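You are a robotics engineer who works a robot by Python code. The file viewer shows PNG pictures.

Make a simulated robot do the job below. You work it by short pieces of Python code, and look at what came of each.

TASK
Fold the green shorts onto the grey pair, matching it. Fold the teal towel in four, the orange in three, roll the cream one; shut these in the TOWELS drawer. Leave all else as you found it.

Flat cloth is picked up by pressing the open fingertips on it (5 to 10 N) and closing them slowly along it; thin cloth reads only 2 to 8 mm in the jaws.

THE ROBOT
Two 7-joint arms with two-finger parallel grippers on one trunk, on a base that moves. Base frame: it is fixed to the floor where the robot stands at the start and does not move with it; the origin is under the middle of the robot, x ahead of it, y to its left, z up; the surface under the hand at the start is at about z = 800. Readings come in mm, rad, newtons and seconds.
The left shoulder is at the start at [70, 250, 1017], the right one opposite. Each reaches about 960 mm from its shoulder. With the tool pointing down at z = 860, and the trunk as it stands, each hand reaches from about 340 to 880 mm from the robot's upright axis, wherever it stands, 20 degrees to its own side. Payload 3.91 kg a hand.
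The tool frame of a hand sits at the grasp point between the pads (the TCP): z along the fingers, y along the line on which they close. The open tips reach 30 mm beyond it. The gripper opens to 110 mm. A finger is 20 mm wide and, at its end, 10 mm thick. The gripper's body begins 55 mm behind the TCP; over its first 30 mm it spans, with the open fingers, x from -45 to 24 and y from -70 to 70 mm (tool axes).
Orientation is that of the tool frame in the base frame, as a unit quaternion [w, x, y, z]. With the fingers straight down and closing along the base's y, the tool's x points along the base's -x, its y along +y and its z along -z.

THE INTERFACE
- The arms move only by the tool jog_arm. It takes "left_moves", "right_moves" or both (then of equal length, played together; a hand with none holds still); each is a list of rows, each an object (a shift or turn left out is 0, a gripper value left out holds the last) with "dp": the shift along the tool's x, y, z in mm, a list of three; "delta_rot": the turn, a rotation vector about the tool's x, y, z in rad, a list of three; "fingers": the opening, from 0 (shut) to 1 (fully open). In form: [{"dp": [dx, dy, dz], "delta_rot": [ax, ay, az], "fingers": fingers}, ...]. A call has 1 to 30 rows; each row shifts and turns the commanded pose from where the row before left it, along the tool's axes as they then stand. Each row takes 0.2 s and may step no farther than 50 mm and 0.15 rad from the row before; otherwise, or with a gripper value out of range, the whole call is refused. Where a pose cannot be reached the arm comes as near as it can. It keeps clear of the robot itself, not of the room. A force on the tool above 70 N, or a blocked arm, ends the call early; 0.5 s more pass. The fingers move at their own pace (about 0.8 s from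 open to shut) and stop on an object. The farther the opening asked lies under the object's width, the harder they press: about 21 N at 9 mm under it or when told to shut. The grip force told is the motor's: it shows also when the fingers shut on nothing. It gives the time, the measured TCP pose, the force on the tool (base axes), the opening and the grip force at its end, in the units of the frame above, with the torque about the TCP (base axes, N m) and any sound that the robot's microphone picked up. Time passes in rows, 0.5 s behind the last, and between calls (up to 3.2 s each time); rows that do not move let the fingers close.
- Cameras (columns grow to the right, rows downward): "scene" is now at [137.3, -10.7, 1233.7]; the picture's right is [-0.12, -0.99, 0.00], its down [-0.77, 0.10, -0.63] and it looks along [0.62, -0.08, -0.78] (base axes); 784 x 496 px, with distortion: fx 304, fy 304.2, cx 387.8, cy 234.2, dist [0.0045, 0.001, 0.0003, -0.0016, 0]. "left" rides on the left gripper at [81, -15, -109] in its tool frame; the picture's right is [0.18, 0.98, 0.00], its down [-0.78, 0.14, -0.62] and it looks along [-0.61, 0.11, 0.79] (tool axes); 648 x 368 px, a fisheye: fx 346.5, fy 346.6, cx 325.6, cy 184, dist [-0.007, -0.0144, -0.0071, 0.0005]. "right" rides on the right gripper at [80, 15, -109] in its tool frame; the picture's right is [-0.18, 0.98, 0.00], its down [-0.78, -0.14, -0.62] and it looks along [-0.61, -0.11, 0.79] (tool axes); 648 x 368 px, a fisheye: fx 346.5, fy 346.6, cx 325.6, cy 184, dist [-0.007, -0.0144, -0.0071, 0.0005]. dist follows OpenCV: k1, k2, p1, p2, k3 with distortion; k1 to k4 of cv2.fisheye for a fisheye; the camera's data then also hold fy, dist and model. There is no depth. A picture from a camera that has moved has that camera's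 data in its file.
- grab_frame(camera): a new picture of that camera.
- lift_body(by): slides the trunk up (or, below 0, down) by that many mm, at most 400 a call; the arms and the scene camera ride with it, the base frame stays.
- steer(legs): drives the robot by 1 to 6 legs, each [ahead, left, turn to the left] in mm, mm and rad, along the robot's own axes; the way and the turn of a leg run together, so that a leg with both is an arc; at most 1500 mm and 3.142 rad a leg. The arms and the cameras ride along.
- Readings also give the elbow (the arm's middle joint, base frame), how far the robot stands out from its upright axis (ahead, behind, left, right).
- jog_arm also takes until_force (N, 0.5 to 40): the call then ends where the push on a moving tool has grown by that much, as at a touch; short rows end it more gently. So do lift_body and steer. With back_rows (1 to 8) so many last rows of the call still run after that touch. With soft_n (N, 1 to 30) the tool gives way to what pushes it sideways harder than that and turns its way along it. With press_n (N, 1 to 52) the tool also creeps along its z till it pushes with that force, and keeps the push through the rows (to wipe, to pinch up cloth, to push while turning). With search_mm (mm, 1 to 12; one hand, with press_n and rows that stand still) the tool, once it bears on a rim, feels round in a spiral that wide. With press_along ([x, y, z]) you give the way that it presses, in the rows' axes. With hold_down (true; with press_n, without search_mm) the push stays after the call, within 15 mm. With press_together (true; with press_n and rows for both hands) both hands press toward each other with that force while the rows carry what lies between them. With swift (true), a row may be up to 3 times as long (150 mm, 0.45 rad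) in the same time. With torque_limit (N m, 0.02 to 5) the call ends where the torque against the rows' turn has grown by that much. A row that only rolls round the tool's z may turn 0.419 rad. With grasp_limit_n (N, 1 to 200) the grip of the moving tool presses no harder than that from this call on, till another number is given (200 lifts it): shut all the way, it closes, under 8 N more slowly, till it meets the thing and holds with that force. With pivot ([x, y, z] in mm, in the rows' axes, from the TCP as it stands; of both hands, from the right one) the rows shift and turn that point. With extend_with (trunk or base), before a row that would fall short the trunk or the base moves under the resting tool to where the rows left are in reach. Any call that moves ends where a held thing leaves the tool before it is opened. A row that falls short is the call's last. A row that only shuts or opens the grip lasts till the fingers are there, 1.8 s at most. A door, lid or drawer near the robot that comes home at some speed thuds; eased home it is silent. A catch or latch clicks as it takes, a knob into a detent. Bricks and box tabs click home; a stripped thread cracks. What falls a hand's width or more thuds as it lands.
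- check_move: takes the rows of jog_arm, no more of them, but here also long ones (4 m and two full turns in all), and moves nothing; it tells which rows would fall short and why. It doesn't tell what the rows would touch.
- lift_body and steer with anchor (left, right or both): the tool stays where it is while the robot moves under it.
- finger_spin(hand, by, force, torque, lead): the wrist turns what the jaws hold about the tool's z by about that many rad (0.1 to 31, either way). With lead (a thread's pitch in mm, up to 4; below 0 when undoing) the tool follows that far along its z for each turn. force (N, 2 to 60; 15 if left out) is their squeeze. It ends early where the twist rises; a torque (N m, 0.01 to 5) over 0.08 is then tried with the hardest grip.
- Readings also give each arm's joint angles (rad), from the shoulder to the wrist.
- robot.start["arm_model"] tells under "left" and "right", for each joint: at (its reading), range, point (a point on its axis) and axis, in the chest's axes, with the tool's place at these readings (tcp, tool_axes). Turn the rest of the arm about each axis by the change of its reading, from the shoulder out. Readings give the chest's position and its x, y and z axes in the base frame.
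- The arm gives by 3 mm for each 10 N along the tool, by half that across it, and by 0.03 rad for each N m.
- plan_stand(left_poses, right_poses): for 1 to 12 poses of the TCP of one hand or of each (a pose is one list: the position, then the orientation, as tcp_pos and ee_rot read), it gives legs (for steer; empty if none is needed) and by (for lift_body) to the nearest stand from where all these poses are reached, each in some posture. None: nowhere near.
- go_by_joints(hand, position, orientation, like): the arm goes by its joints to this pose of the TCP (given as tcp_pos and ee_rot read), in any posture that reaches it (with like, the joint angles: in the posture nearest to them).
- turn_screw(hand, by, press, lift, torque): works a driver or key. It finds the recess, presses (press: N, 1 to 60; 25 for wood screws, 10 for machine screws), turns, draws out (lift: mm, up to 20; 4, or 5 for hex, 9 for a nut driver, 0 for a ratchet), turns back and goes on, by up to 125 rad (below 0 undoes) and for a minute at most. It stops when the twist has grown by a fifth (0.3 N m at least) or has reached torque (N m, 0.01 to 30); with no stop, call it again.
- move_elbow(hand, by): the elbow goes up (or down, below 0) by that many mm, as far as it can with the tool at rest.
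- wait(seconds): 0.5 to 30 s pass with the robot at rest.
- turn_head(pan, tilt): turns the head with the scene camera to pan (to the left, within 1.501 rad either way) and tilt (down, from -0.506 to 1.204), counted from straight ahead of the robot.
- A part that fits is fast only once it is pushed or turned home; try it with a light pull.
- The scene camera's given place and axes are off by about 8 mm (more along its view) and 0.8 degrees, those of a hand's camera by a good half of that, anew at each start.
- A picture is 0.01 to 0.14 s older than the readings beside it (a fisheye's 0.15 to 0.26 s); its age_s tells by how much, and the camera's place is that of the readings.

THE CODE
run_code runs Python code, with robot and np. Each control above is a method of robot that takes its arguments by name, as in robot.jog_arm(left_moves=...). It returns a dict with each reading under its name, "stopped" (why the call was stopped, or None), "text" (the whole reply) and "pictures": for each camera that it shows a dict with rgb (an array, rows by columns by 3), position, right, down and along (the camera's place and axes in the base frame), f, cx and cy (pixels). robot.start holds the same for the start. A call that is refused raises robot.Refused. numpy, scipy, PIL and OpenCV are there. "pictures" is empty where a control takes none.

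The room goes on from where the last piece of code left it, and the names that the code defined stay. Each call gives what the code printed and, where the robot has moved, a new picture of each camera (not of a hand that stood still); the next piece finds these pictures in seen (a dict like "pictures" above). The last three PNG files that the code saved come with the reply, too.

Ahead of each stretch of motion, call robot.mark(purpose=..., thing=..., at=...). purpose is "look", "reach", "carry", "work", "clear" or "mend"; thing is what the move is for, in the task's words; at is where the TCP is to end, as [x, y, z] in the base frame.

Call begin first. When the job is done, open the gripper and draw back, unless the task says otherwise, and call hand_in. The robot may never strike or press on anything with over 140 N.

Request:
begin()

```text
The code runs in /workdir/runs/start0.
time_s: 0.0
left_tcp_pos: [567.6, 194.9, 924.7]
left_ee_rot: [-0.002, -0.004, 1.0, 0.0]
left_ft_force: [0.0, 0.0, 0.0]
left_moment: [0.0, 0.0, 0.0]
left_finger_gap: 110.0
left_grasp_force: 0.2
left_joint angles: [1.724, 0.75, -1.508, 1.813, 1.721, -1.703, 1.084]
left_elbow: [372.0, 508.1, 1065.1]
right_tcp_pos: [615.9, -342.9, 883.7]
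right_ee_rot: [0.0, 0.002, 1.0, 0.004]
right_ft_force: [0.0, 0.0, 0.0]
right_moment: [0.0, 0.0, 0.0]
right_finger_gap: 110.0
right_grasp_force: 0.0
right_joint angles: [1.627, 0.955, -1.494, 1.648, 1.616, -1.682, 0.702]
right_elbow: [317.1, -565.0, 1032.0]
trunk travel left (down, up): [-452.0, 488.0]
robot x, y, heading: [-1.0, -3.2, 0.002]
stands out: [670.0, 290.0, 580.0, 640.0]
chest position: [3.9, -0.4, 1016.2]
chest axes: [[1.0, 0.0, -0.0041], [0.0, 1.0, 0.0004], [0.0041, -0.0004, 1.0]]
head pan, tilt: [-0.122, 0.887]
at 0 s; pictures: scene, right, left
```

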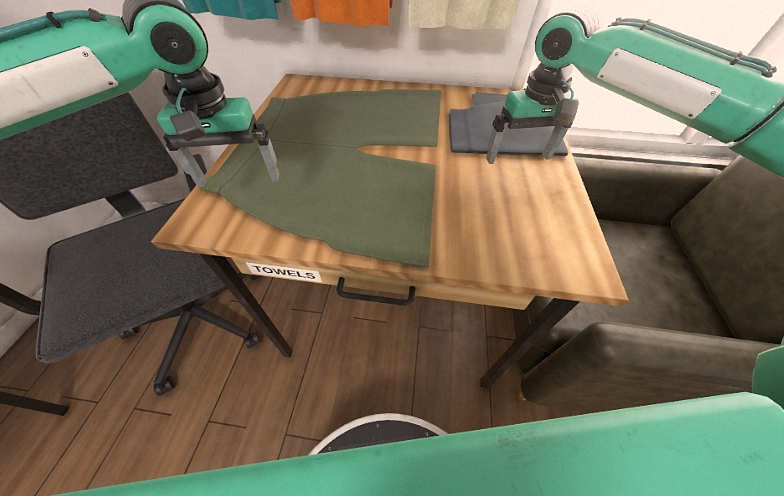

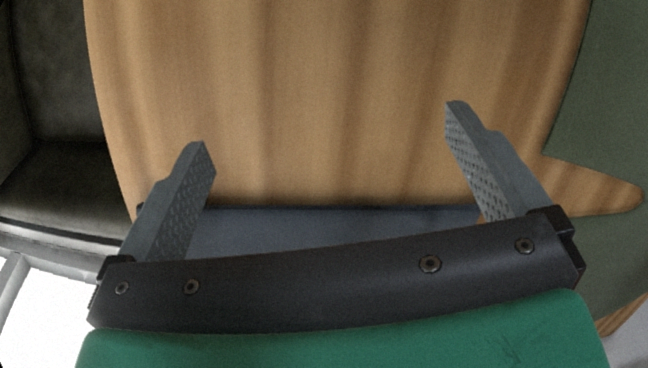

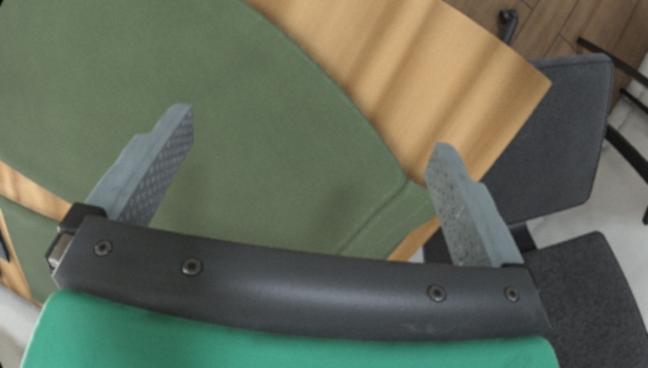

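```python
import numpy as np, cv2, json
from PIL import Image
print(robot.start.keys())
for k,v in robot.start['pictures'].items():
    print(k,{kk:(vv if kk!='rgb' else vv.shape) for kk,vv in v.items()})
print(robot.start['arm_model'])
im=robot.start['pictures']['scene']['rgb']
Image.fromarray(im).resize((1568,992),Image.LANCZOS).save('s0.png')
print([m for m in dir(robot) if not m.startswith('_')])
```

```text
dict_keys(['stopped', 'text', 'time_s', 'left_tcp_pos', 'left_ee_rot', 'left_ft_force', 'left_moment', 'left_finger_gap', 'left_grasp_force', 'left_joint angles', 'left_elbow', 'right_tcp_pos', 'right_ee_rot', 'right_ft_force', 'right_moment', 'right_finger_gap', 'right_grasp_force', 'right_joint angles', 'right_elbow', 'trunk travel left (down, up)', 'robot x, y, heading', 'stands out', 'chest position', 'chest axes', 'head pan, tilt', 'pictures', 'arm_model'])
scene {'position': array([ 137.3,  -10.7, 1233.7]), 'right': array([-1.224e-01, -9.925e-01,  1.000e-04]), 'down': array([-0.7713,  0.0951, -0.6293]), 'along': array([ 0.6246, -0.0771, -0.7771]), 'f': 304.0, 'cx': 387.8, 'cy': 234.2, 'fy': 304.2, 'dist': array([ 0.0045,  0.001 ,  0.0003, -0.0016,  0.    ]), 'model': 'radial', 'age_s': 0.03, 'rgb': (496, 784, 3)}
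right {'position': array([ 536.3, -328.5,  992.8]), 'right': array([0.1818, 0.9833, 0.008 ]), 'down': array([ 0.7746, -0.1482,  0.6148]), 'along': array([ 0.6058, -0.1055, -0.7886]), 'f': 346.5, 'cx': 325.6, 'cy': 184.0, 'fy': 346.6, 'dist': array([-0.007 , -0.0144, -0.0071,  0.0005]), 'model': 'fisheye', 'age_s': 0.214, 'rgb': (368, 648, 3)}
left {'position': array([ 487.8,  179.2, 1032.4]), 'right': array([-1.861e-01,  9.825e-01, -9.000e-04]), 'down': array([0.7761, 0.1476, 0.6131]), 'along': array([ 0.6025,  0.1134, -0.7899]), 'f': 346.5, 'cx': 325.6, 'cy': 184.0, 'fy': 346.6, 'dist': array([-0.007 , -0.0144, -0.0071,  0.0005]), 'model': 'fisheye', 'age_s': 0.252, 'rgb': (368, 648, 3)}
{'left': {'at': [1.72421, 0.75102, -1.50849, 1.8134, 1.72072, -1.70362, 1.08402], 'range': [[-1.15192, 2.96706], [-0.40143, 2.56563], [-2.56563, 2.56563], [0.03491, 2.51327], [-2.86234, 2.86234], [-2.00713, 2.00713], [-3.00197, 3.00197]], 'point': [[65.9, 174.8, 0.5], [65.9, 250.4, 0.5], [152.5, 332.3, 14.2], [367.9, 508.8, 49.6], [440.7, 415.3, 68.8], [559.0, 195.9, 103.1], [559.3, 195.8, 48.1]], 'axis': [[0.0, -1.0, 0.0004], [-0.1568, 0.0004, 0.9876], [-0.7219, -0.6825, -0.1143], [0.1985, -0.046, -0.979], [-0.4701, 0.872, -0.1363], [-0.88, -0.475, -0.0036], [-0.005, 0.0017, 1.0]], 'slides': [False, False, False, False, False, False, False], 'tcp': [560.0, 195.6, -86.9], 'tool_axes': [[-1.0, -0.0081, -0.0049], [-0.0081, 1.0, -0.0017], [0.005, -0.0017, -1.0]]}, 'right': {'at': [1.6263, 0.95382, -1.49383, 1.64829, 1.61583, -1.6818, 0.70232], 'range': [[-1.15192, 2.96706], [-0.40143, 2.56563], [-2.56563, 2.56563], [0.03491, 2.51327], [-2.86234, 2.86234], [-2.00713, 2.00713], [-3.00197, 3.00197]], 'point': [[65.9, -174.0, 0.7], [65.9, -249.6, 0.7], [135.2, -347.4, 4.9], [313.0, -564.3, 17.1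], [415.8, -504.1, 32.4], [607.0, -343.5, 63.1], [607.4, -343.1, 8.1]], 'axis': [[0.0, -1.0, 0.0004], [0.0596, -0.0004, -0.9982], [0.5775, -0.8157, 0.0348], [-0.122, -0.0441, 0.9915], [0.76, 0.6383, 0.1219], [0.6432, -0.7657, -0.0004], [0.0083, 0.0075, -0.9999]], 'slides': [False, False, False, False, False, False, False], 'tcp': [608.6, -342.1, -126.9], 'tool_axes': [[-1.0, 0.0037, -0.0083], [0.0037, 1.0, 0.0075], [0.0083, 0.0075, -0.9999]]}}
['Refused', 'start']
at 0 s; pictures: s0.png
```

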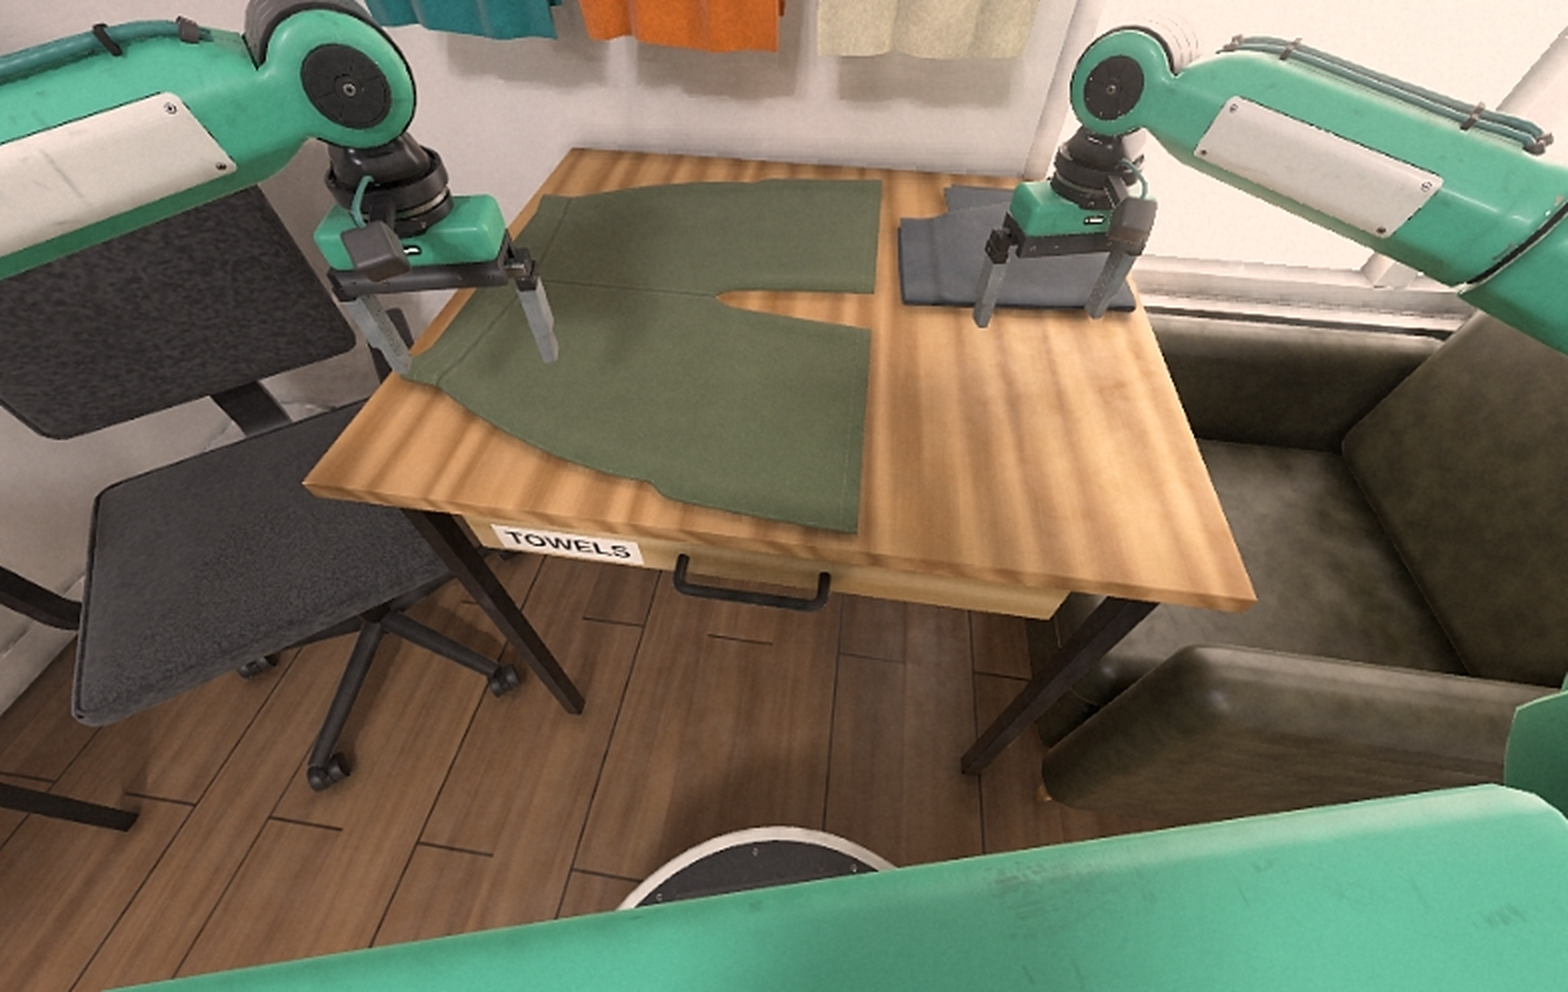

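```python
import numpy as np, cv2
from PIL import Image, ImageDraw
from scipy.spatial.transform import Rotation as Rot
np.set_printoptions(precision=1,suppress=True,linewidth=160)
def K(c): return np.array([[c['f'],0,c['cx']],[0,c.get('fy',c['f']),c['cy']],[0,0,1.]])
def Rc(c):
    R=np.stack([c['right'],c['down'],c['along']],1).astype(float)
    u,s,vt=np.linalg.svd(R); return u@vt
def ray(c,uv):
    uv=np.array(uv,float).reshape(-1,1,2)
    if c['model']=='fisheye': n=cv2.fisheye.undistortPoints(uv,K(c),np.array(c['dist'],float))
    else: n=cv2.undistortPoints(uv,K(c),np.array(c['dist'],float))
    n=n.reshape(-1,2); d=np.c_[n,np.ones(len(n))]@Rc(c).T
    return d/np.linalg.norm(d,axis=1,keepdims=True)
def onz(c,uv,z=800.):
    d=ray(c,uv); p=np.array(c['position'],float)
    return p+d*((z-p[2])/d[:,2])[:,None]
def onx(c,uv,x):
    d=ray(c,uv); p=np.array(c['position'],float)
    return p+d*((x-p[0])/d[:,0])[:,None]
def proj(c,P):
    P=np.array(P,float).reshape(-1,3); q=(P-np.array(c['position']))@Rc(c)
    if c['model']=='fisheye':
        r=np.hypot(q[:,0],q[:,1])+1e-9; th=np.arctan2(r,q[:,2]); k=c['dist']
        td=th*(1+k[0]*th**2+k[1]*th**4+k[2]*th**6+k[3]*th**8)
        td=np.where(th>1.4,50,td)
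        return np.c_[c['f']*td*q[:,0]/r+c['cx'],c['fy']*td*q[:,1]/r+c['cy']]
    uv,_=cv2.projectPoints(q.reshape(-1,1,3),np.zeros(3),np.zeros(3),K(c),np.array(c['dist'],float))
    uv=uv.reshape(-1,2); uv[q[:,2]<1]=-1e4
    return uv
def tri(obs):
    A=np.zeros((3,3));b=np.zeros(3)
    for c,uv in obs:
        d=ray(c,uv)[0]; M=np.eye(3)-np.outer(d,d); A+=M; b+=M@np.array(c['position'])
    P=np.linalg.solve(A,b)
    return P,[float(np.linalg.norm(np.cross(P-np.array(c['position']),ray(c,uv)[0]))) for c,uv in obs]
def ortho(c,z=800,xr=(300,1050),yr=(-550,450),s=1.2,name=None,grid=50):
    # picture: up = +x, left = +y
    H=int((xr[1]-xr[0])*s);W=int((yr[1]-yr[0])*s)
    X=xr[1]-np.arange(H)/s;Y=yr[1]-np.arange(W)/s
    P=np.stack(np.broadcast_arrays(X[:,None],Y[None,:],np.full((1,1),float(z))),-1).reshape(-1,3)
    uv=proj(c,P).reshape(H,W,2).astype(np.float32)
    im=cv2.remap(c['rgb'],uv[...,0],uv[...,1],cv2.INTER_CUBIC)
    if name:
        I=Image.fromarray(im);d=ImageDraw.Draw(I,'RGBA')
        if grid:
            for x in range(int(np.ceil(xr[0]/grid)*grid),int(xr[1]),grid):
                d.line([(0,(xr[1]-x)*s),(W,(xr[1]-x)*s)],fill=(255,255,255,70));d.text((2,(xr[1]-x)*s-11),str(x),fill=(255,255,0,255))
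            for y in range(int(np.ceil(yr[0]/grid)*grid),int(yr[1]),grid):
                d.line([((yr[1]-y)*s,0),((yr[1]-y)*s,H)],fill=(255,255,255,70));d.text(((yr[1]-y)*s+2,2),str(y),fill=(255,255,0,255))
        I.save(name)
    return im
def crop(c,box,s,name,gain=1.0,step=20):
    im=np.clip(c['rgb'].astype(float)*gain,0,255).astype(np.uint8)
    I=Image.fromarray(im).crop(box).resize((int((box[2]-box[0])*s),int((box[3]-box[1])*s)),Image.BICUBIC)
    d=ImageDraw.Draw(I,'RGBA')
    if step:
        for u in range(-(-box[0]//step)*step,box[2],step):
            x=(u+.5-box[0])*s; d.line([(x,0),(x,8)],fill=(255,0,0,255)); d.text((x+2,8),str(u),fill=(255,0,0,255))
        for v in range(-(-box[1]//step)*step,box[3],step):
            y=(v+.5-box[1])*s; d.line([(0,y),(8,y)],fill=(255,0,0,255)); d.text((9,y-5),str(v),fill=(255,0,0,255))
    I.save(name)
P0=robot.start['pictures']
ortho(P0['scene'],name='o0.png')
robot.mark(purpose='look',thing='towels on the wall',at=[568,195,925])
r=robot.turn_head(pan=0.0,tilt=0.3)
print(r['text'])
P1=r['pictures']
```

```text
time_s: 1.4
left_tcp_pos: [567.6, 194.6, 924.9]
left_ee_rot: [-0.002, -0.004, 1.0, 0.0]
left_ft_force: [0.0, 0.0, 0.1]
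left_moment: [0.0, 0.0, 0.01]
left_finger_gap: 110.0
left_grasp_force: 0.0
left_joint angles: [1.724, 0.75, -1.508, 1.812, 1.721, -1.705, 1.084]
left_elbow: [372.0, 508.1, 1065.1]
right_tcp_pos: [615.9, -343.2, 883.6]
right_ee_rot: [-0.001, 0.002, 1.0, 0.004]
right_ft_force: [0.0, 0.0, -0.1]
right_moment: [0.0, 0.01, 0.0]
right_finger_gap: 110.0
right_grasp_force: 0.0
right_joint angles: [1.627, 0.955, -1.494, 1.648, 1.616, -1.682, 0.702]
right_elbow: [317.1, -565.0, 1032.0]
trunk travel left (down, up): [-452.0, 488.0]
robot x, y, heading: [-1.0, -3.2, 0.002]
stands out: [670.0, 290.0, 580.0, 640.0]
chest position: [3.9, -0.4, 1016.2]
chest axes: [[1.0, 0.0, -0.0041], [0.0, 1.0, 0.0004], [0.0041, -0.0004, 1.0]]
head pan, tilt: [-0.002, 0.298]
at 1 s; pictures: scene, o0.png
```

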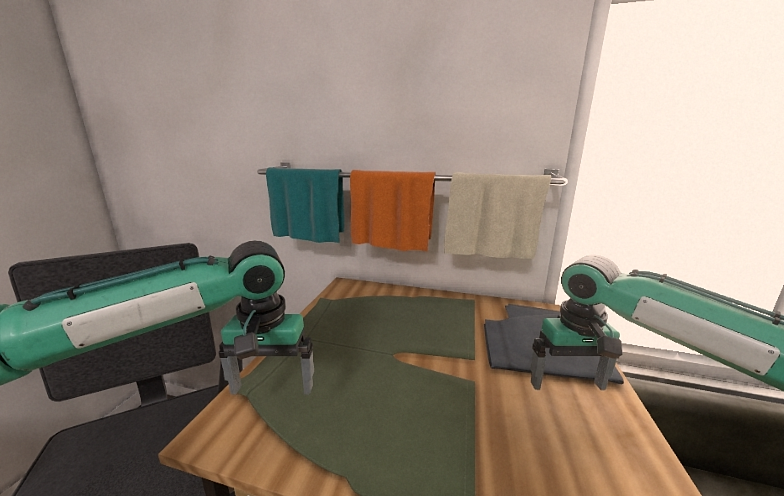

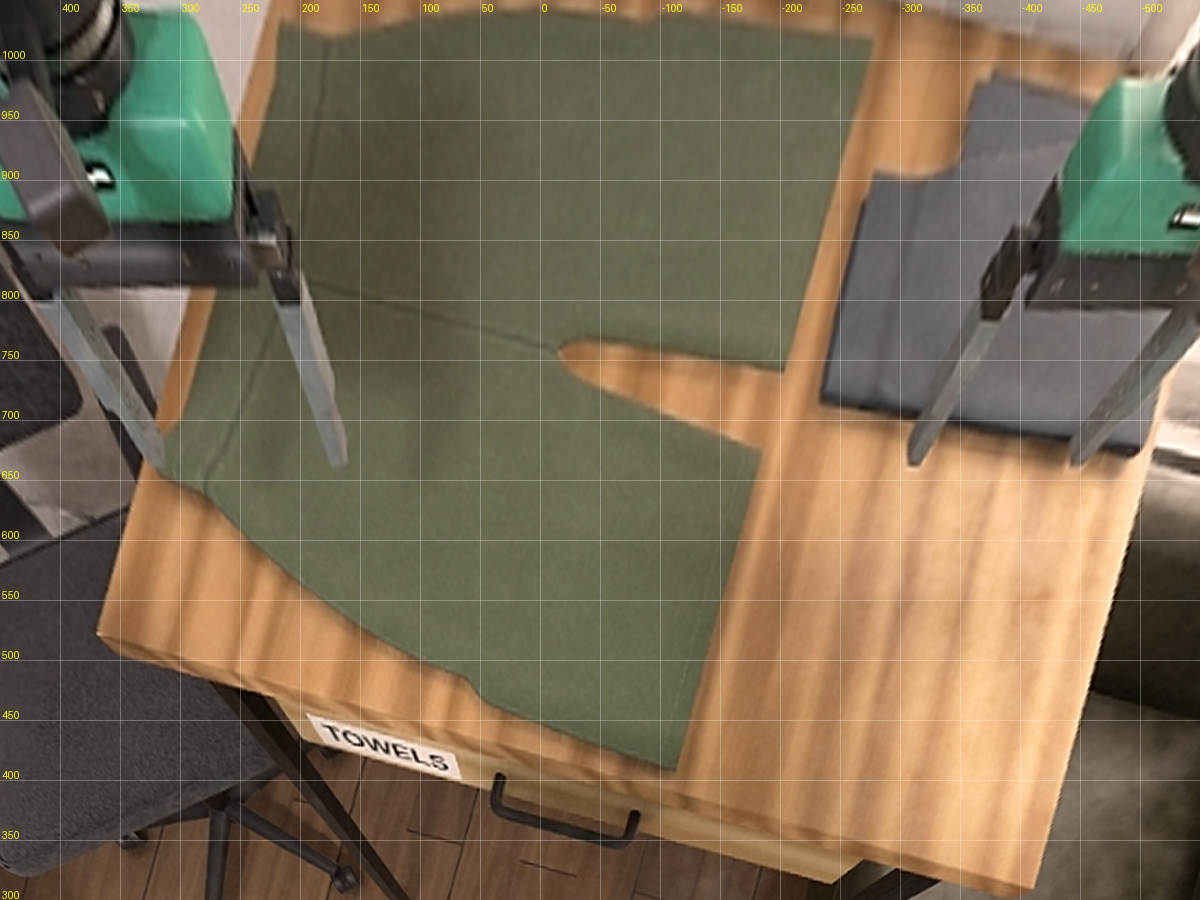

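```python
crop(P1['scene'],(240,140,600,300),4,'a.png')
crop(P0['scene'],(420,70,620,180),7,'b.png',gain=1.4)
crop(P1['scene'],(450,280,650,400),7,'c.png',gain=1.6)
print(P1['scene']['position'],P1['scene']['along'])
c=P0['scene']
print(onz(c,[(152,242),(628,299),(286,74)]))
print(onz(P0['left'],[(551,83)]))
print(tri([(c,(152,242)),(P0['left'],(551,83))]))
print(tri([(c,(358,147.5)),(P0['right'],(645,197))]))
print(tri([(c,(435,164.5)),(P0['right'],(541,154))]))
print(tri([(c,(220,192)),(P0['left'],(407,177))]))
```

```text
Traceback (most recent call last):
  File "code3", line 2, in <module>
    crop(P1['scene'],(240,140,600,300),4,'a.png')
         ~~^^^^^^^^^
KeyError: 'scene'
at 1 s; pictures: none, as the robot has not moved
```

```python
print(seen.keys())
def grab(cam):
    r=robot.grab_frame(camera=cam); return r['pictures'][cam]
P1={'scene':grab('scene')}
crop(P1['scene'],(240,140,600,300),4,'a.png')
crop(P0['scene'],(420,70,620,180),7,'b.png',gain=1.4)
crop(P1['scene'],(450,280,650,400),7,'c.png',gain=1.6)
print(P1['scene']['position'],P1['scene']['along'])
c=P0['scene']
print(onz(c,[(152,242),(628,299),(286,74)]))
print(onz(P0['left'],[(551,83)]))
print(tri([(c,(152,242)),(P0['left'],(551,83))]))
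print(tri([(c,(358,147.5)),(P0['right'],(645,197))]))
print(tri([(c,(435,164.5)),(P0['right'],(541,154))]))
print(tri([(c,(220,192)),(P0['left'],(407,177))]))
```

```text
dict_keys(['scene', 'right', 'left'])
[ 158.6   -0.7 1289.9] [ 1.  -0.  -0.3]
[[ 519.7  366.6  800. ]
 [ 310.6 -411.3  800. ]
 [1177.1  187.2  800. ]]
[[528.4 373.7 800. ]]
(array([529.9, 378.7, 790. ]), [2.570137780978784, 2.570137780978802])
(array([761.2, -15.6, 802.5]), [3.586650425864271, 3.586650425864172])
(array([ 685.8, -186.2,  795. ]), [4.039463567799345, 4.039463567799381])
(array([653.1, 284. , 787.8]), [0.5452767818660327, 0.5452767818661067])
at 1 s; pictures: a.png, b.png, c.png
```

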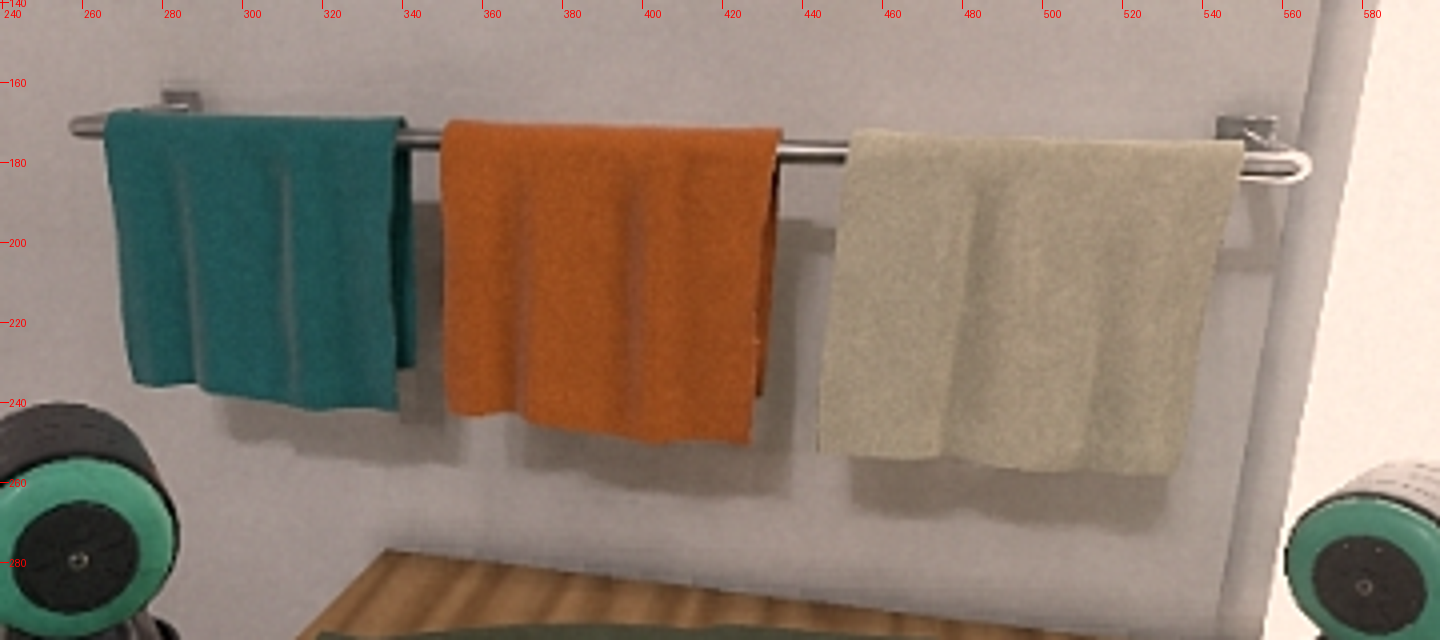

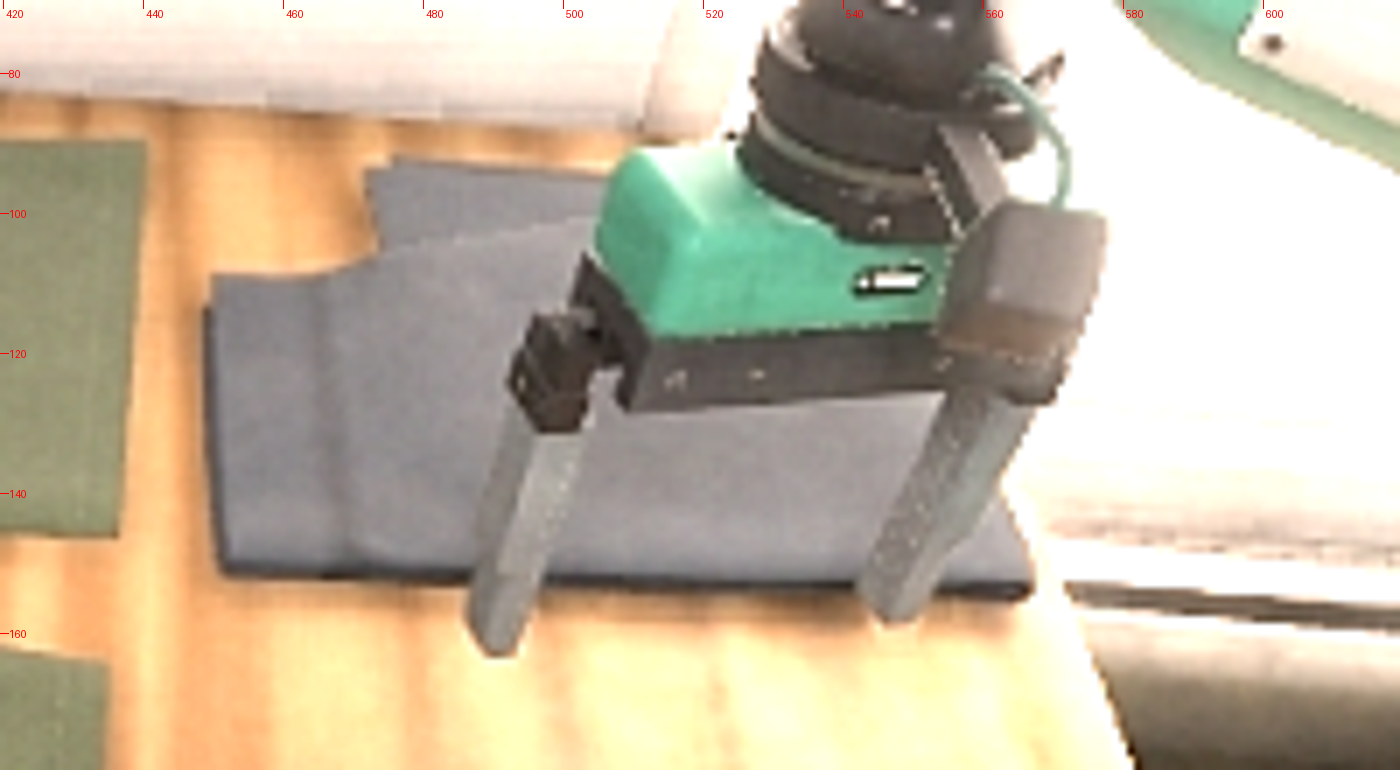

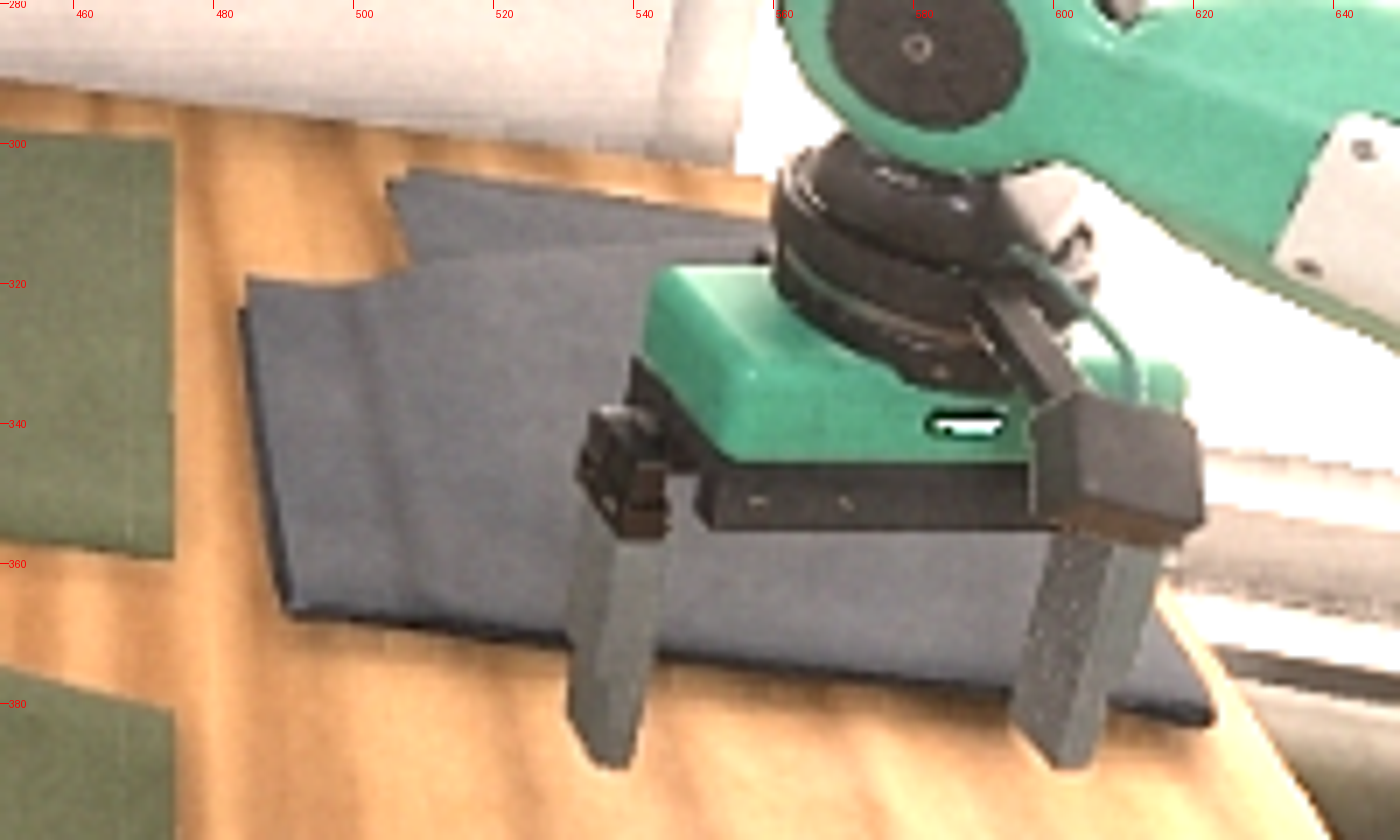

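```python
TH=np.radians(-15.1)
RD=Rot.from_euler('z',TH).as_matrix()
def D2B(p): return np.array(p,float)@RD.T
def B2D(p): return np.array(p,float)@RD
def orthoD(c,z=797,ur=(350,1130),vr=(-380,540),s=1.3,name=None,grid=50,gain=1.0,marks=None):
    H=int((ur[1]-ur[0])*s);W=int((vr[1]-vr[0])*s)
    X=ur[1]-np.arange(H)/s;Y=vr[1]-np.arange(W)/s
    P=np.stack(np.broadcast_arrays(X[:,None],Y[None,:],np.full((1,1),float(z))),-1).reshape(-1,3)
    uv=proj(c,D2B(P)).reshape(H,W,2).astype(np.float32)
    im=cv2.remap(c['rgb'],uv[...,0],uv[...,1],cv2.INTER_CUBIC)
    im=np.clip(im.astype(float)*gain,0,255).astype(np.uint8)
    if name:
        I=Image.fromarray(im);d=ImageDraw.Draw(I,'RGBA')
        if grid:
            for x in range(int(np.ceil(ur[0]/grid)*grid),int(ur[1]),grid):
                d.line([(0,(ur[1]-x)*s),(W,(ur[1]-x)*s)],fill=(255,255,255,60));d.text((2,(ur[1]-x)*s-11),str(x),fill=(255,255,0,255))
            for y in range(int(np.ceil(vr[0]/grid)*grid),int(vr[1]),grid):
                d.line([((vr[1]-y)*s,0),((vr[1]-y)*s,H)],fill=(255,255,255,60));d.text(((vr[1]-y)*s+2,2),str(y),fill=(255,255,0,255))
        for m in (marks or []):
            x,y=(vr[1]-m[1])*s,(ur[1]-m[0])*s; d.ellipse([x-3,y-3,x+3,y+3],outline=(255,0,0,255))
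        I.save(name)
    return im
orthoD(P0['scene'],name='a.png')
orthoD(P1['scene'],name='b.png',gain=1.3)
c=P0['scene']
for z in (150,250,350): print(z,onz(c,[(385,414),(310,454),(448,434)],z))
print('legs',B2D(onz(c,[(288,356),(485,387)],0)))
for z in (700,720,740,760): print('handle',z,B2D(onz(c,[(340,293),(410,302)],z)))
print('chair wheel', B2D(onz(c,[(165,392),(253,346)],0)), 'armchair foot',B2D(onz(c,[(523,400)],0)))
```

```text
150 [[ 298.5  -22.5  150. ]
 [ 226.2  203.7  150. ]
 [ 223.7 -203.5  150. ]]
250 [[ 283.6  -21.4  250. ]
 [ 218.   183.9  250. ]
 [ 215.8 -185.7  250. ]]
350 [[ 268.7  -20.3  350. ]
 [ 209.8  164.1  350. ]
 [ 207.8 -167.9  350. ]]
legs [[ 459.2  467.5    0. ]
 [ 453.7 -294.4    0. ]]
handle 700 [[404.1 157.7 700. ]
 [404.1  20.5 700. ]]
handle 720 [[394.  152.7 720. ]
 [394.   20.7 720. ]]
handle 740 [[383.9 147.7 740. ]
 [383.9  20.9 740. ]]
handle 760 [[373.9 142.8 760. ]
 [373.9  21.1 760. ]]
chair wheel [[275.2 867.3   0. ]
 [477.4 619.7   0. ]] armchair foot [[ 429.4 -428.2    0. ]]
at 1 s; pictures: a.png, b.png
```

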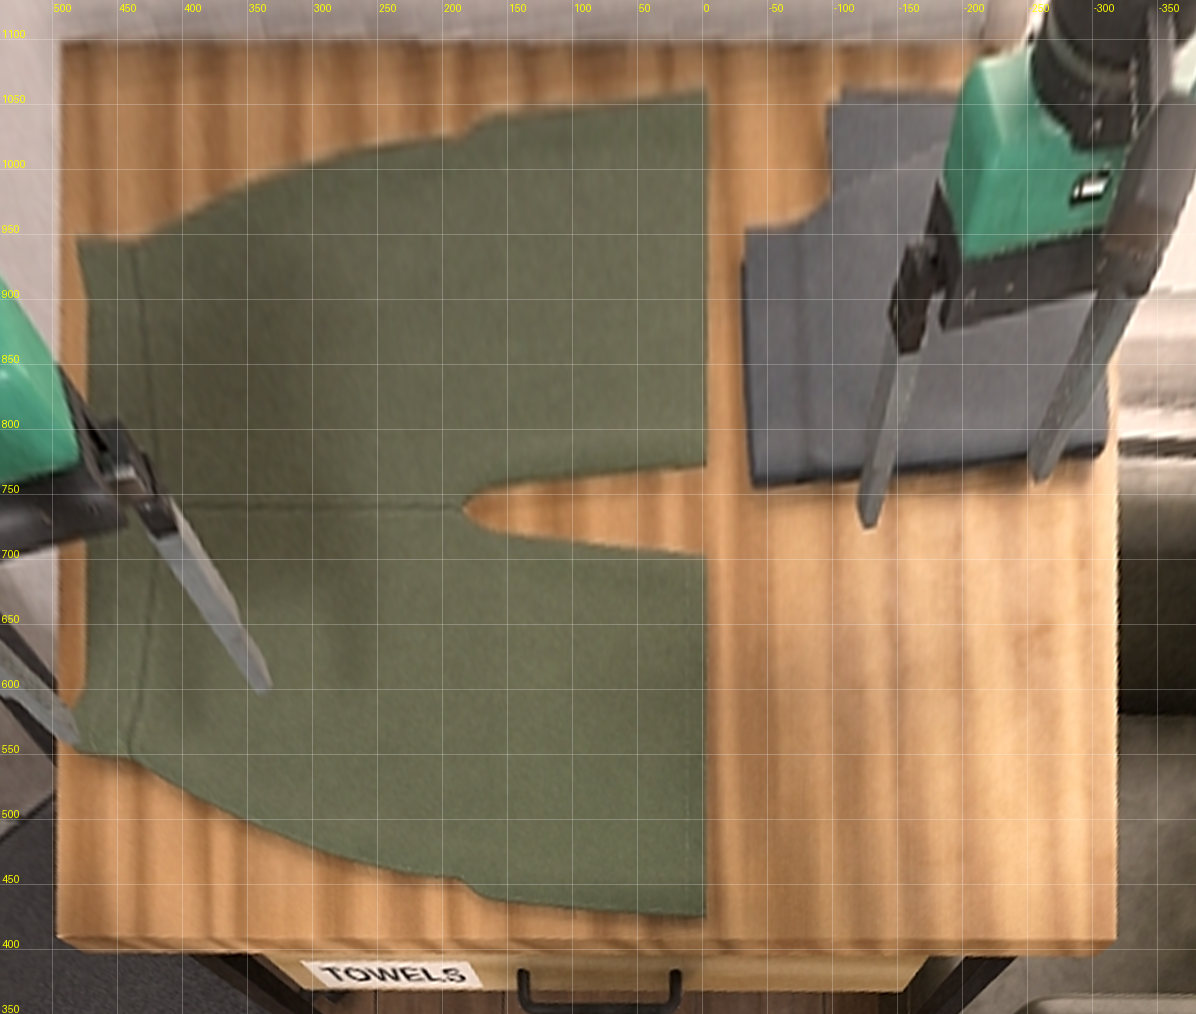

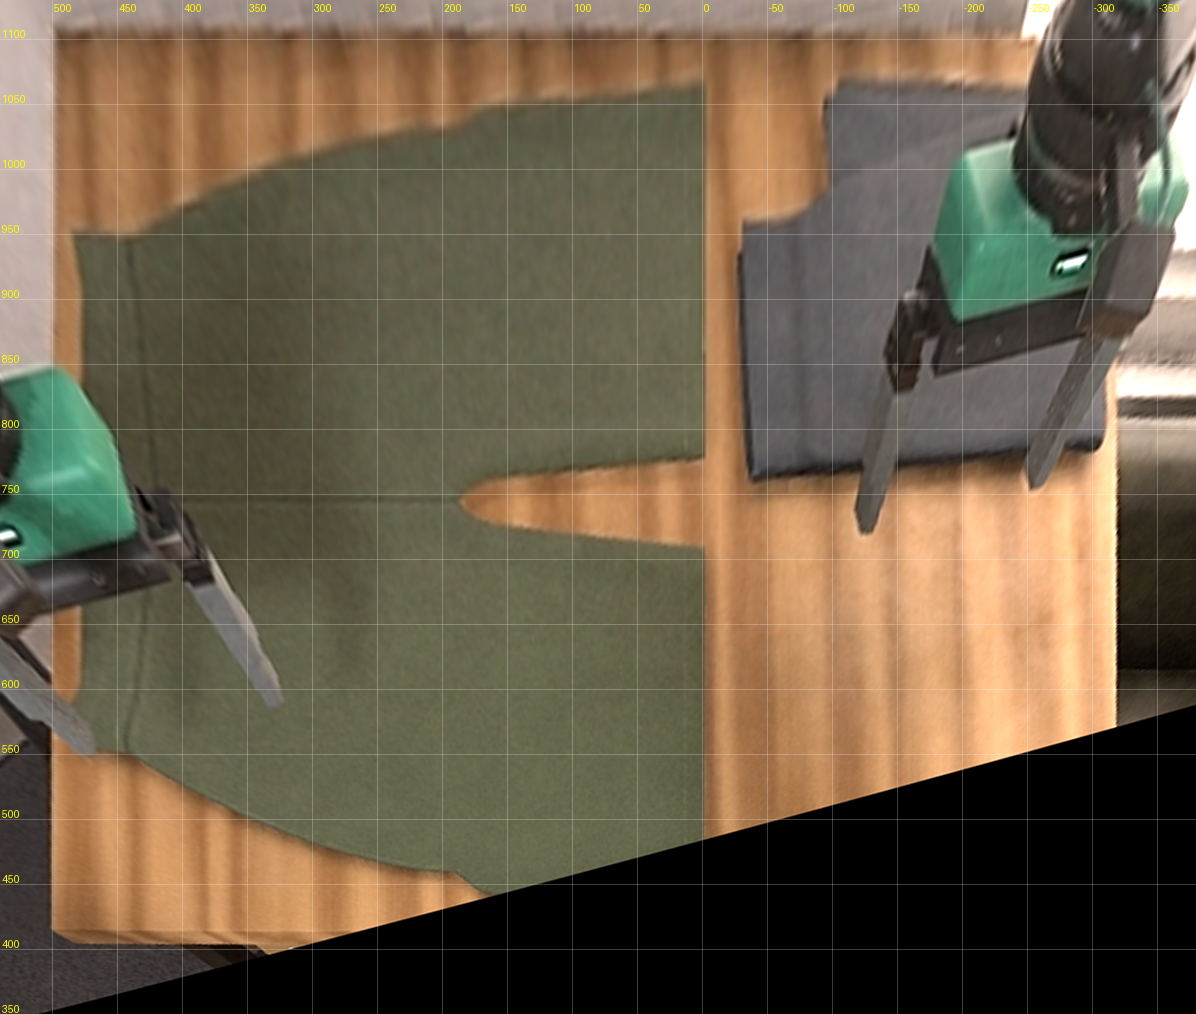

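```python
def onu(c,uv,u):
    d=B2D(ray(c,uv)); p=B2D(c['position'])
    return p+d*((u-p[0])/d[:,0])[:,None]
c=P1['scene']
for u in (1105,1130): print('brackets',u,onu(c,[(284.5,164),(551,171.5)],u))
for u in (1000,1020,1040,1060): print('rail ends',u,onu(c,[(259.5,171),(564.5,180.5)],u))
for u in (1010,1030):
    print(u,'teal',onu(c,[(266,168),(340,169),(272.5,235.5),(338.5,241.5)],u))
    print('orange',onu(c,[(350,170),(434.5,172),(351.5,243),(427,250)],u))
    print('cream',onu(c,[(452,172),(550,175),(444.5,252),(533,257.5)],u))
c0=P0['scene']
crop(c0,(160,0,560,100),4,'a.png')
for a,b in [((338.5,241.5),(277,19)),((427,250),(388.5,25.5)),((444.5,252),(409,27)),((533,257.5),(512,28.5))]:
    P,e=tri([(c,a),(c0,b)]);print(B2D(P),e)
```

```text
brackets 1105 [[1105.   666.8 1206.7]
 [1105.  -176.7 1203.2]]
brackets 1130 [[1130.   683.3 1204.6]
 [1130.  -182.4 1200.9]]
rail ends 1000 [[1000.   690.5 1192.2]
 [1000.  -186.3 1191.7]]
rail ends 1020 [[1020.   705.8 1189.9]
 [1020.  -191.6 1189.4]]
rail ends 1040 [[1040.   721.2 1187.6]
 [1040.  -197.  1187. ]]
rail ends 1060 [[1060.   736.5 1185.3]
 [1060.  -202.4 1184.7]]
1010 teal [[1010.   672.7 1201.2]
 [1010.   418.2 1204.3]
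 [1010.   678.5  974.7]
 [1010.   435.2  974.3]]
orange [[1010.   386.3 1202.2]
 [1010.   136.8 1203. ]
 [1010.   390.5  973.2]
 [1010.   148.8  972.5]]
cream [[1010.    89.4 1204.2]
 [1010.  -154.  1203.1]
 [1010.    96.9  971.2]
 [1010.  -143.8  978.6]]
1030 teal [[1030.   687.4 1199.1]
 [1030.   427.  1202.3]
 [1030.   693.4  967.4]
 [1030.   444.4  966.9]]
orange [[1030.   394.4 1200.1]
 [1030.   139.1 1200.9]
 [1030.   398.7  965.8]
 [1030.   151.4  965.1]]
cream [[1030.    90.5 1202.2]
 [1030.  -158.5 1201.1]
 [1030.    98.2  963.7]
 [1030.  -148.1  971.3]]
[1039.6  449.5  963.2] [0.6480662340625725, 0.6480662340625248]
[1042.1  152.2  960.8] [0.6846958869975264, 0.6846958869975587]
[1035.    98.1  962. ] [0.437442302003069, 0.4374423020031716]
[1044.3 -154.9  966.6] [3.6438074729736245, 3.643807472973563]
at 1 s; pictures: a.png
```

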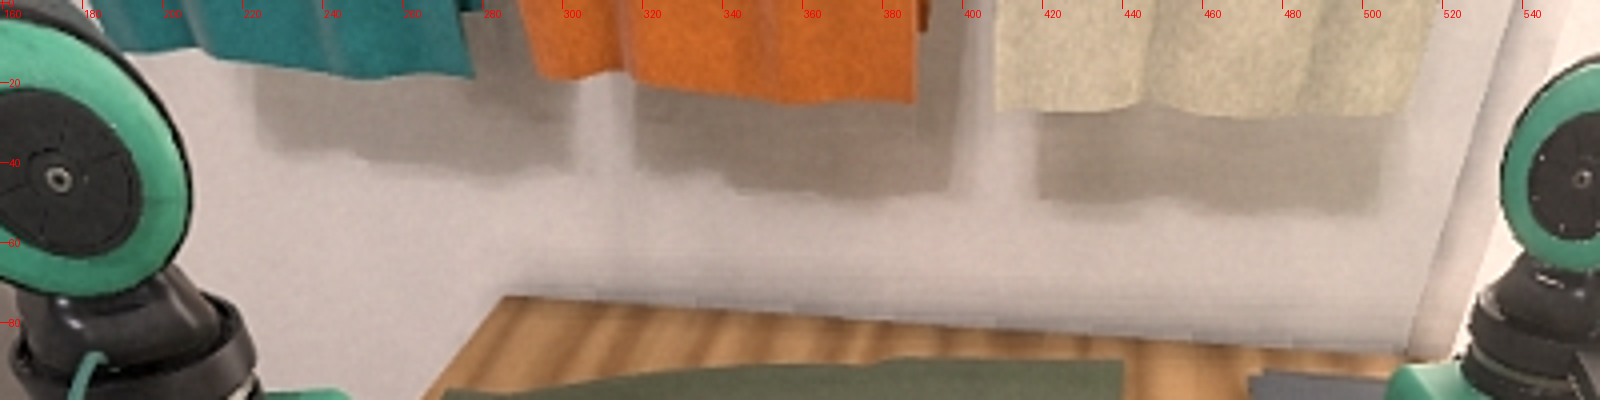

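```python
from scipy.optimize import least_squares
from scipy.interpolate import PchipInterpolator, CubicSpline
from scipy.spatial.transform import Slerp
AM=robot.start['arm_model']
def fk(h,q,full=False):
    m=AM[h];R=np.eye(3);t=np.zeros(3);pts=[]
    for i in range(7):
        p=np.array(m['point'][i]);a=np.array(m['axis'][i]);a=a/np.linalg.norm(a)
        pts.append(R@p+t)
        Ri=Rot.from_rotvec(a*(q[i]-m['at'][i])).as_matrix()
        t=t+R@(p-Ri@p);R=R@Ri
    P=R@np.array(m['tcp'])+t;Rt=R@np.array(m['tool_axes']).T
    return (P,Rt,np.array(pts)) if full else (P,Rt)
R0=np.diag([-1.,1,-1])
def rx(a): return Rot.from_euler('x',a,degrees=True).as_matrix()
def ry(a): return Rot.from_euler('y',a,degrees=True).as_matrix()
def rz(a): return Rot.from_euler('z',a,degrees=True).as_matrix()
def ori(yaw=0,fwd=0,left=0):
    # desk frame; fingers down, yawed, then leaned so that they point forward / to the left
    return rx(left)@ry(-fwd)@rz(yaw)@R0
def ik(h,P,R,stand,q0=None):
    # stand=(u,v,heading deg in desk frame, chest z)
    Rs=rz(stand[2]);Pc=Rs.T@(np.array(P,float)-[stand[0],stand[1],stand[3]])-[5,3,0];Rc_=Rs.T@R
    m=AM[h];rg=np.array(m['range']);q0=np.array(m['at'] if q0 is None else q0)
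    q0=np.clip(q0,rg[:,0]+.031,rg[:,1]-.031)
    def f(q):
        p,r=fk(h,q);return np.r_[p-Pc,200*Rot.from_matrix(r@Rc_.T).as_rotvec(),0.5*(q-q0)]
    s=least_squares(f,q0,bounds=(rg[:,0]+.03,rg[:,1]-.03),max_nfev=60)
    e=f(s.x);pts=fk(h,s.x,True)[2]
    return s.x,np.linalg.norm(e[:3]),np.linalg.norm(e[3:6])/200,(pts+[5,3,0])@Rs.T+[stand[0],stand[1],stand[3]]
def iktest(h,poses,stand,q0=None):
    q=q0
    for P,R in poses:
        q,e,er,pts=ik(h,P,R,stand,q)
        print(h,np.array(P,float),'err %.0f %.2f'%(e,er),'q',' '.join('%.2f'%x for x in q),'elbow',pts[3].round())
    return q
st=(70,215,0,1216)
iktest('right',[((465,20,830),ori(90)),((345,20,870),ori(90)),((620,20,1070),ori(90)),((870,20,850),ori(90))],st)
iktest('left',[((585,458,830),ori(-90)),((465,458,870),ori(-90)),((620,458,960),ori(-90)),((760,458,850),ori(-90,-20))],st)
st=(130,150,0,1216)
iktest('right',[((880,197,830),ori(0)),((880,197,1120),ori(0))],st)
iktest('left',[((650,197,830),ori(0)),((650,197,1120),ori(0))],st)
st=(210,-50,0,1216)
iktest('right',[((1000,-35,1120),ori(0,20)),((1030,-290,850),ori(0,20))],st)
iktest('left',[((780,-35,1120),ori(0)),((810,-300,850),ori(0))],st)
```

```text
right [465.  20. 830.] err 0 0.00 q 1.29 0.87 -1.88 2.21 1.10 -1.28 -0.13 elbow [ 400. -326. 1136.]
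right [345.  20. 870.] err 16 0.06 q 0.82 0.94 -1.44 2.48 0.98 -1.63 -0.07 elbow [ 328. -342. 1046.]
right [ 620.   20. 1070.] err 0 0.00 q 1.30 0.73 -1.11 1.89 1.47 -1.89 -0.47 elbow [ 443. -284. 1144.]
right [870.  20. 850.] err 0 0.00 q 1.26 0.19 -1.31 0.55 1.24 -1.42 -1.22 elbow [ 521.  -87. 1103.]
left [585. 458. 830.] err 0 0.00 q 1.39 0.85 -1.88 1.88 1.31 -1.19 -0.46 elbow [ 415.  755. 1161.]
left [465. 458. 870.] err 0 0.00 q 1.40 1.01 -1.90 2.28 1.19 -1.28 -0.23 elbow [ 366.  797. 1173.]
left [620. 458. 960.] err 0 0.00 q 1.56 0.87 -1.74 1.89 1.51 -1.41 -0.54 elbow [ 415.  761. 1211.]
left [760. 458. 850.] err 0 0.00 q 1.35 0.42 -1.69 0.91 1.71 -1.59 -1.09 elbow [ 505.  613. 1133.]
right [880. 197. 830.] err 0 0.00 q 1.29 -0.23 -1.63 0.34 1.47 -1.32 0.59 elbow [ 571.   14. 1112.]
right [ 880.  197. 1120.] err 0 0.00 q 1.67 -0.11 -1.46 0.62 1.55 -1.71 0.73 elbow [ 594.  -33. 1259.]
left [650. 197. 830.] err 0 0.00 q 1.28 0.41 -1.73 1.72 1.26 -1.35 1.37 elbow [ 560.  545. 1109.]
left [ 650.  197. 1120.] err 0 0.00 q 1.67 0.44 -1.45 1.83 1.71 -1.70 1.40 elbow [ 569.  555. 1258.]
right [1000.  -35. 1120.] err 0 0.00 q 1.68 0.06 -1.56 0.91 1.39 -1.43 0.86 elbow [ 679. -300. 1264.]
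right [1030. -290.  850.] err 0 0.00 q 1.33 0.43 -1.64 0.91 1.30 -1.00 0.58 elbow [ 643. -444. 1127.]
left [ 780.  -35. 1120.] err 0 0.00 q 1.72 0.33 -1.52 1.62 1.72 -1.66 1.30 elbow [ 661.  314. 1274.]
left [ 810. -300.  850.] err 11 0.05 q 1.24 -0.37 -1.57 0.74 1.28 -1.38 1.13 elbow [ 627.   40. 1100.]
at 1 s; pictures: none, as the robot has not moved
```

```python
LAST={'r':r}
def q2R(q): return Rot.from_quat([q[1],q[2],q[3],q[0]]).as_matrix()
def R2q(R):
    x=Rot.from_matrix(R).as_quat();return [float(x[3]),float(x[0]),float(x[1]),float(x[2])]
def pose(h,r=None):
    r=r or LAST['r'];return B2D(r[h+'_tcp_pos']),RD.T@q2R(r[h+'_ee_rot'])
def stand(r=None):
    r=r or LAST['r'];x,y,hd=r['robot x, y, heading'];p=B2D([x,y,0])
    return (p[0],p[1],np.degrees(hd-TH),r['chest position'][2])
def rep(r=None):
    r=r or LAST['r']
    print('t',r['time_s'],'stopped:',r['stopped'],'stand',np.array(stand(r)))
    for h in ('left','right'):
        p,R=pose(h,r)
        print(' ',h,p,'z',' '.join('%.2f'%x for x in R[:,2]),'y',' '.join('%.2f'%x for x in R[:,1]),'F',B2D(r[h+'_ft_force']),'gap',r[h+'_finger_gap'],'gf',r[h+'_grasp_force'],'q',' '.join('%.2f'%x for x in r[h+'_joint angles']),'elb',B2D(r[h+'_elbow']).round())
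    known=('time_s','left_','right_','trunk travel','robot x','stands out','chest ','head pan')
    for l in r['text'].split('\n'):
        if not l.startswith(known): print('  >>',l)
def do(fn,**k):
    r=getattr(robot,fn)(**k);LAST['r']=r;return r
def mark(purpose,thing,at): robot.mark(purpose=purpose,thing=thing,at=[float(round(x)) for x in D2B(at)])
def leg_to(u,v,hd=0):
    s=stand();th=np.radians(hd-s[2]);d=rz(-s[2])[:2,:2]@np.array([u-s[0],v-s[1]])
    if abs(th)>1e-3:
        V=np.array([[np.sin(th),-(1-np.cos(th))],[1-np.cos(th),np.sin(th)]])/th;d=np.linalg.solve(V,d)
    return [float(d[0]),float(d[1]),float(th)]
FING={'left':1.0,'right':1.0}
def plan(h,wps,start=None,f0=None):
    # wps: (rows, pos, R, gap mm); None keeps the last. Smooth path through all of them.
    p,R=start or pose(h);g=(FING[h] if f0 is None else f0)*110
    T=[0];Ps=[np.array(p)];Rs=[R];G=[g]
    for w in wps:
        w=list(w)+[None]*(4-len(w))
        T.append(T[-1]+w[0]);Ps.append(Ps[-1] if w[1] is None else np.array(w[1],float));Rs.append(Rs[-1] if w[2] is None else w[2]);G.append(G[-1] if w[3] is None else w[3])
    T=np.array(T,float);N=int(T[-1]);t=np.arange(N+1.)
    def sm(Y):
        Y=np.array(Y,float)
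        lin=np.stack([np.interp(t,T,Y[:,i]) for i in range(Y.shape[1])],1)
        f=PchipInterpolator(np.r_[-1,T,T[-1]+1],np.r_[Y[:1],Y,Y[-1:]])
        return 0.65*f(t)+0.35*lin
    P=sm(Ps)
    ang=np.r_[0,np.cumsum([Rot.from_matrix(Rs[i].T@Rs[i+1]).magnitude()+1e-6 for i in range(len(Rs)-1)])]
    a=np.clip(0.5*sm(ang[:,None])[:,0]+0.5*np.interp(t,T,ang),0,ang[-1])
    RR=Slerp(ang,Rot.from_matrix(np.array(Rs)))(a).as_matrix()
    return P,RR,np.interp(t,T,G)
def torows(P,RR,G,f0):
    rows=[];last=f0
    for k in range(len(P)-1):
        dp=RR[k].T@(P[k+1]-P[k]);dr=Rot.from_matrix(RR[k].T@RR[k+1]).as_rotvec()
        assert np.linalg.norm(dp)<49.9,('step',k,np.linalg.norm(dp))
        assert np.linalg.norm(dr)<0.1495,('turn',k,np.linalg.norm(dr))
        row={'dp':[float(x) for x in dp],'delta_rot':[float(x) for x in dr]}
        f=float(np.clip(G[k+1]/110,0,1))
        if abs(f-last)>1e-6: row['fingers']=f;last=f
        rows.append(row)
    return rows,last
def mkrows(L=None,R=None):
    kw={};fe={}
    for h,w in (('left',L),('right',R)):
        if w is not None:
            tr=w if isinstance(w,tuple) else plan(h,w)
            kw[h+'_moves'],fe[h]=torows(*tr,FING[h])
    n=max(len(v) for v in kw.values())
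    for k in kw: kw[k]+=[{'dp':[0,0,0]} for _ in range(n-len(kw[k]))]
    return kw,fe,n
def check(L=None,R=None):
    kw,fe,n=mkrows(L,R);r=robot.check_move(**{k:v[:30] for k,v in kw.items()});print('check(%d rows):'%n,r['text']);return r
def move(L=None,R=None,show=True,**opt):
    kw,fe,n=mkrows(L,R);assert n<=30,n
    r=do('jog_arm',**kw,**opt);FING.update(fe)
    if show: rep(r)
    return r
mark('reach','green shorts',(585,458,900))
r=do('steer',legs=[leg_to(50,215,0)]);rep()
r=do('lift_body',by=200,anchor='both');rep()
r=do('turn_head',pan=-0.1,tilt=0.8)
P2={'scene':grab('scene')}
orthoD(P2['scene'],name='a.png')
```

```text
t 3.5 stopped: None stand [  51.3  219.4    0.3 1016.1]
  left [617.  414.2 924.4] z -0.00 -0.00 -1.00 y -0.01 1.00 -0.00 F [0.  0.3 0.1] gap 110.0 gf 0.0 q 1.72 0.75 -1.51 1.81 1.72 -1.71 1.08 elb [ 421.  727. 1065.]
  right [ 666.  -123.5  883.7] z -0.00 0.01 -1.00 y 0.00 1.00 0.01 F [0.2 0.1 0.1] gap 110.0 gf 0.0 q 1.63 0.95 -1.49 1.65 1.62 -1.68 0.70 elb [ 368. -345. 1032.]
t 7.0 stopped: None stand [  51.3  219.3    0.3 1215.8]
  left [616.8 413.9 924.2] z -0.00 0.00 -1.00 y -0.01 1.00 0.00 F [0.1 0.1 0.2] gap 110.0 gf 0.0 q 1.45 0.75 -1.67 1.81 1.44 -1.42 1.09 elb [ 423.  726. 1177.]
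  right [ 665.9 -123.5  883.2] z -0.00 0.01 -1.00 y 0.00 1.00 0.01 F [ 0.1 -0.1  0.3] gap 110.0 gf 0.0 q 1.35 0.92 -1.62 1.59 1.43 -1.35 0.69 elb [ 371. -338. 1159.]
at 8 s; pictures: scene, right, left, a.png
```

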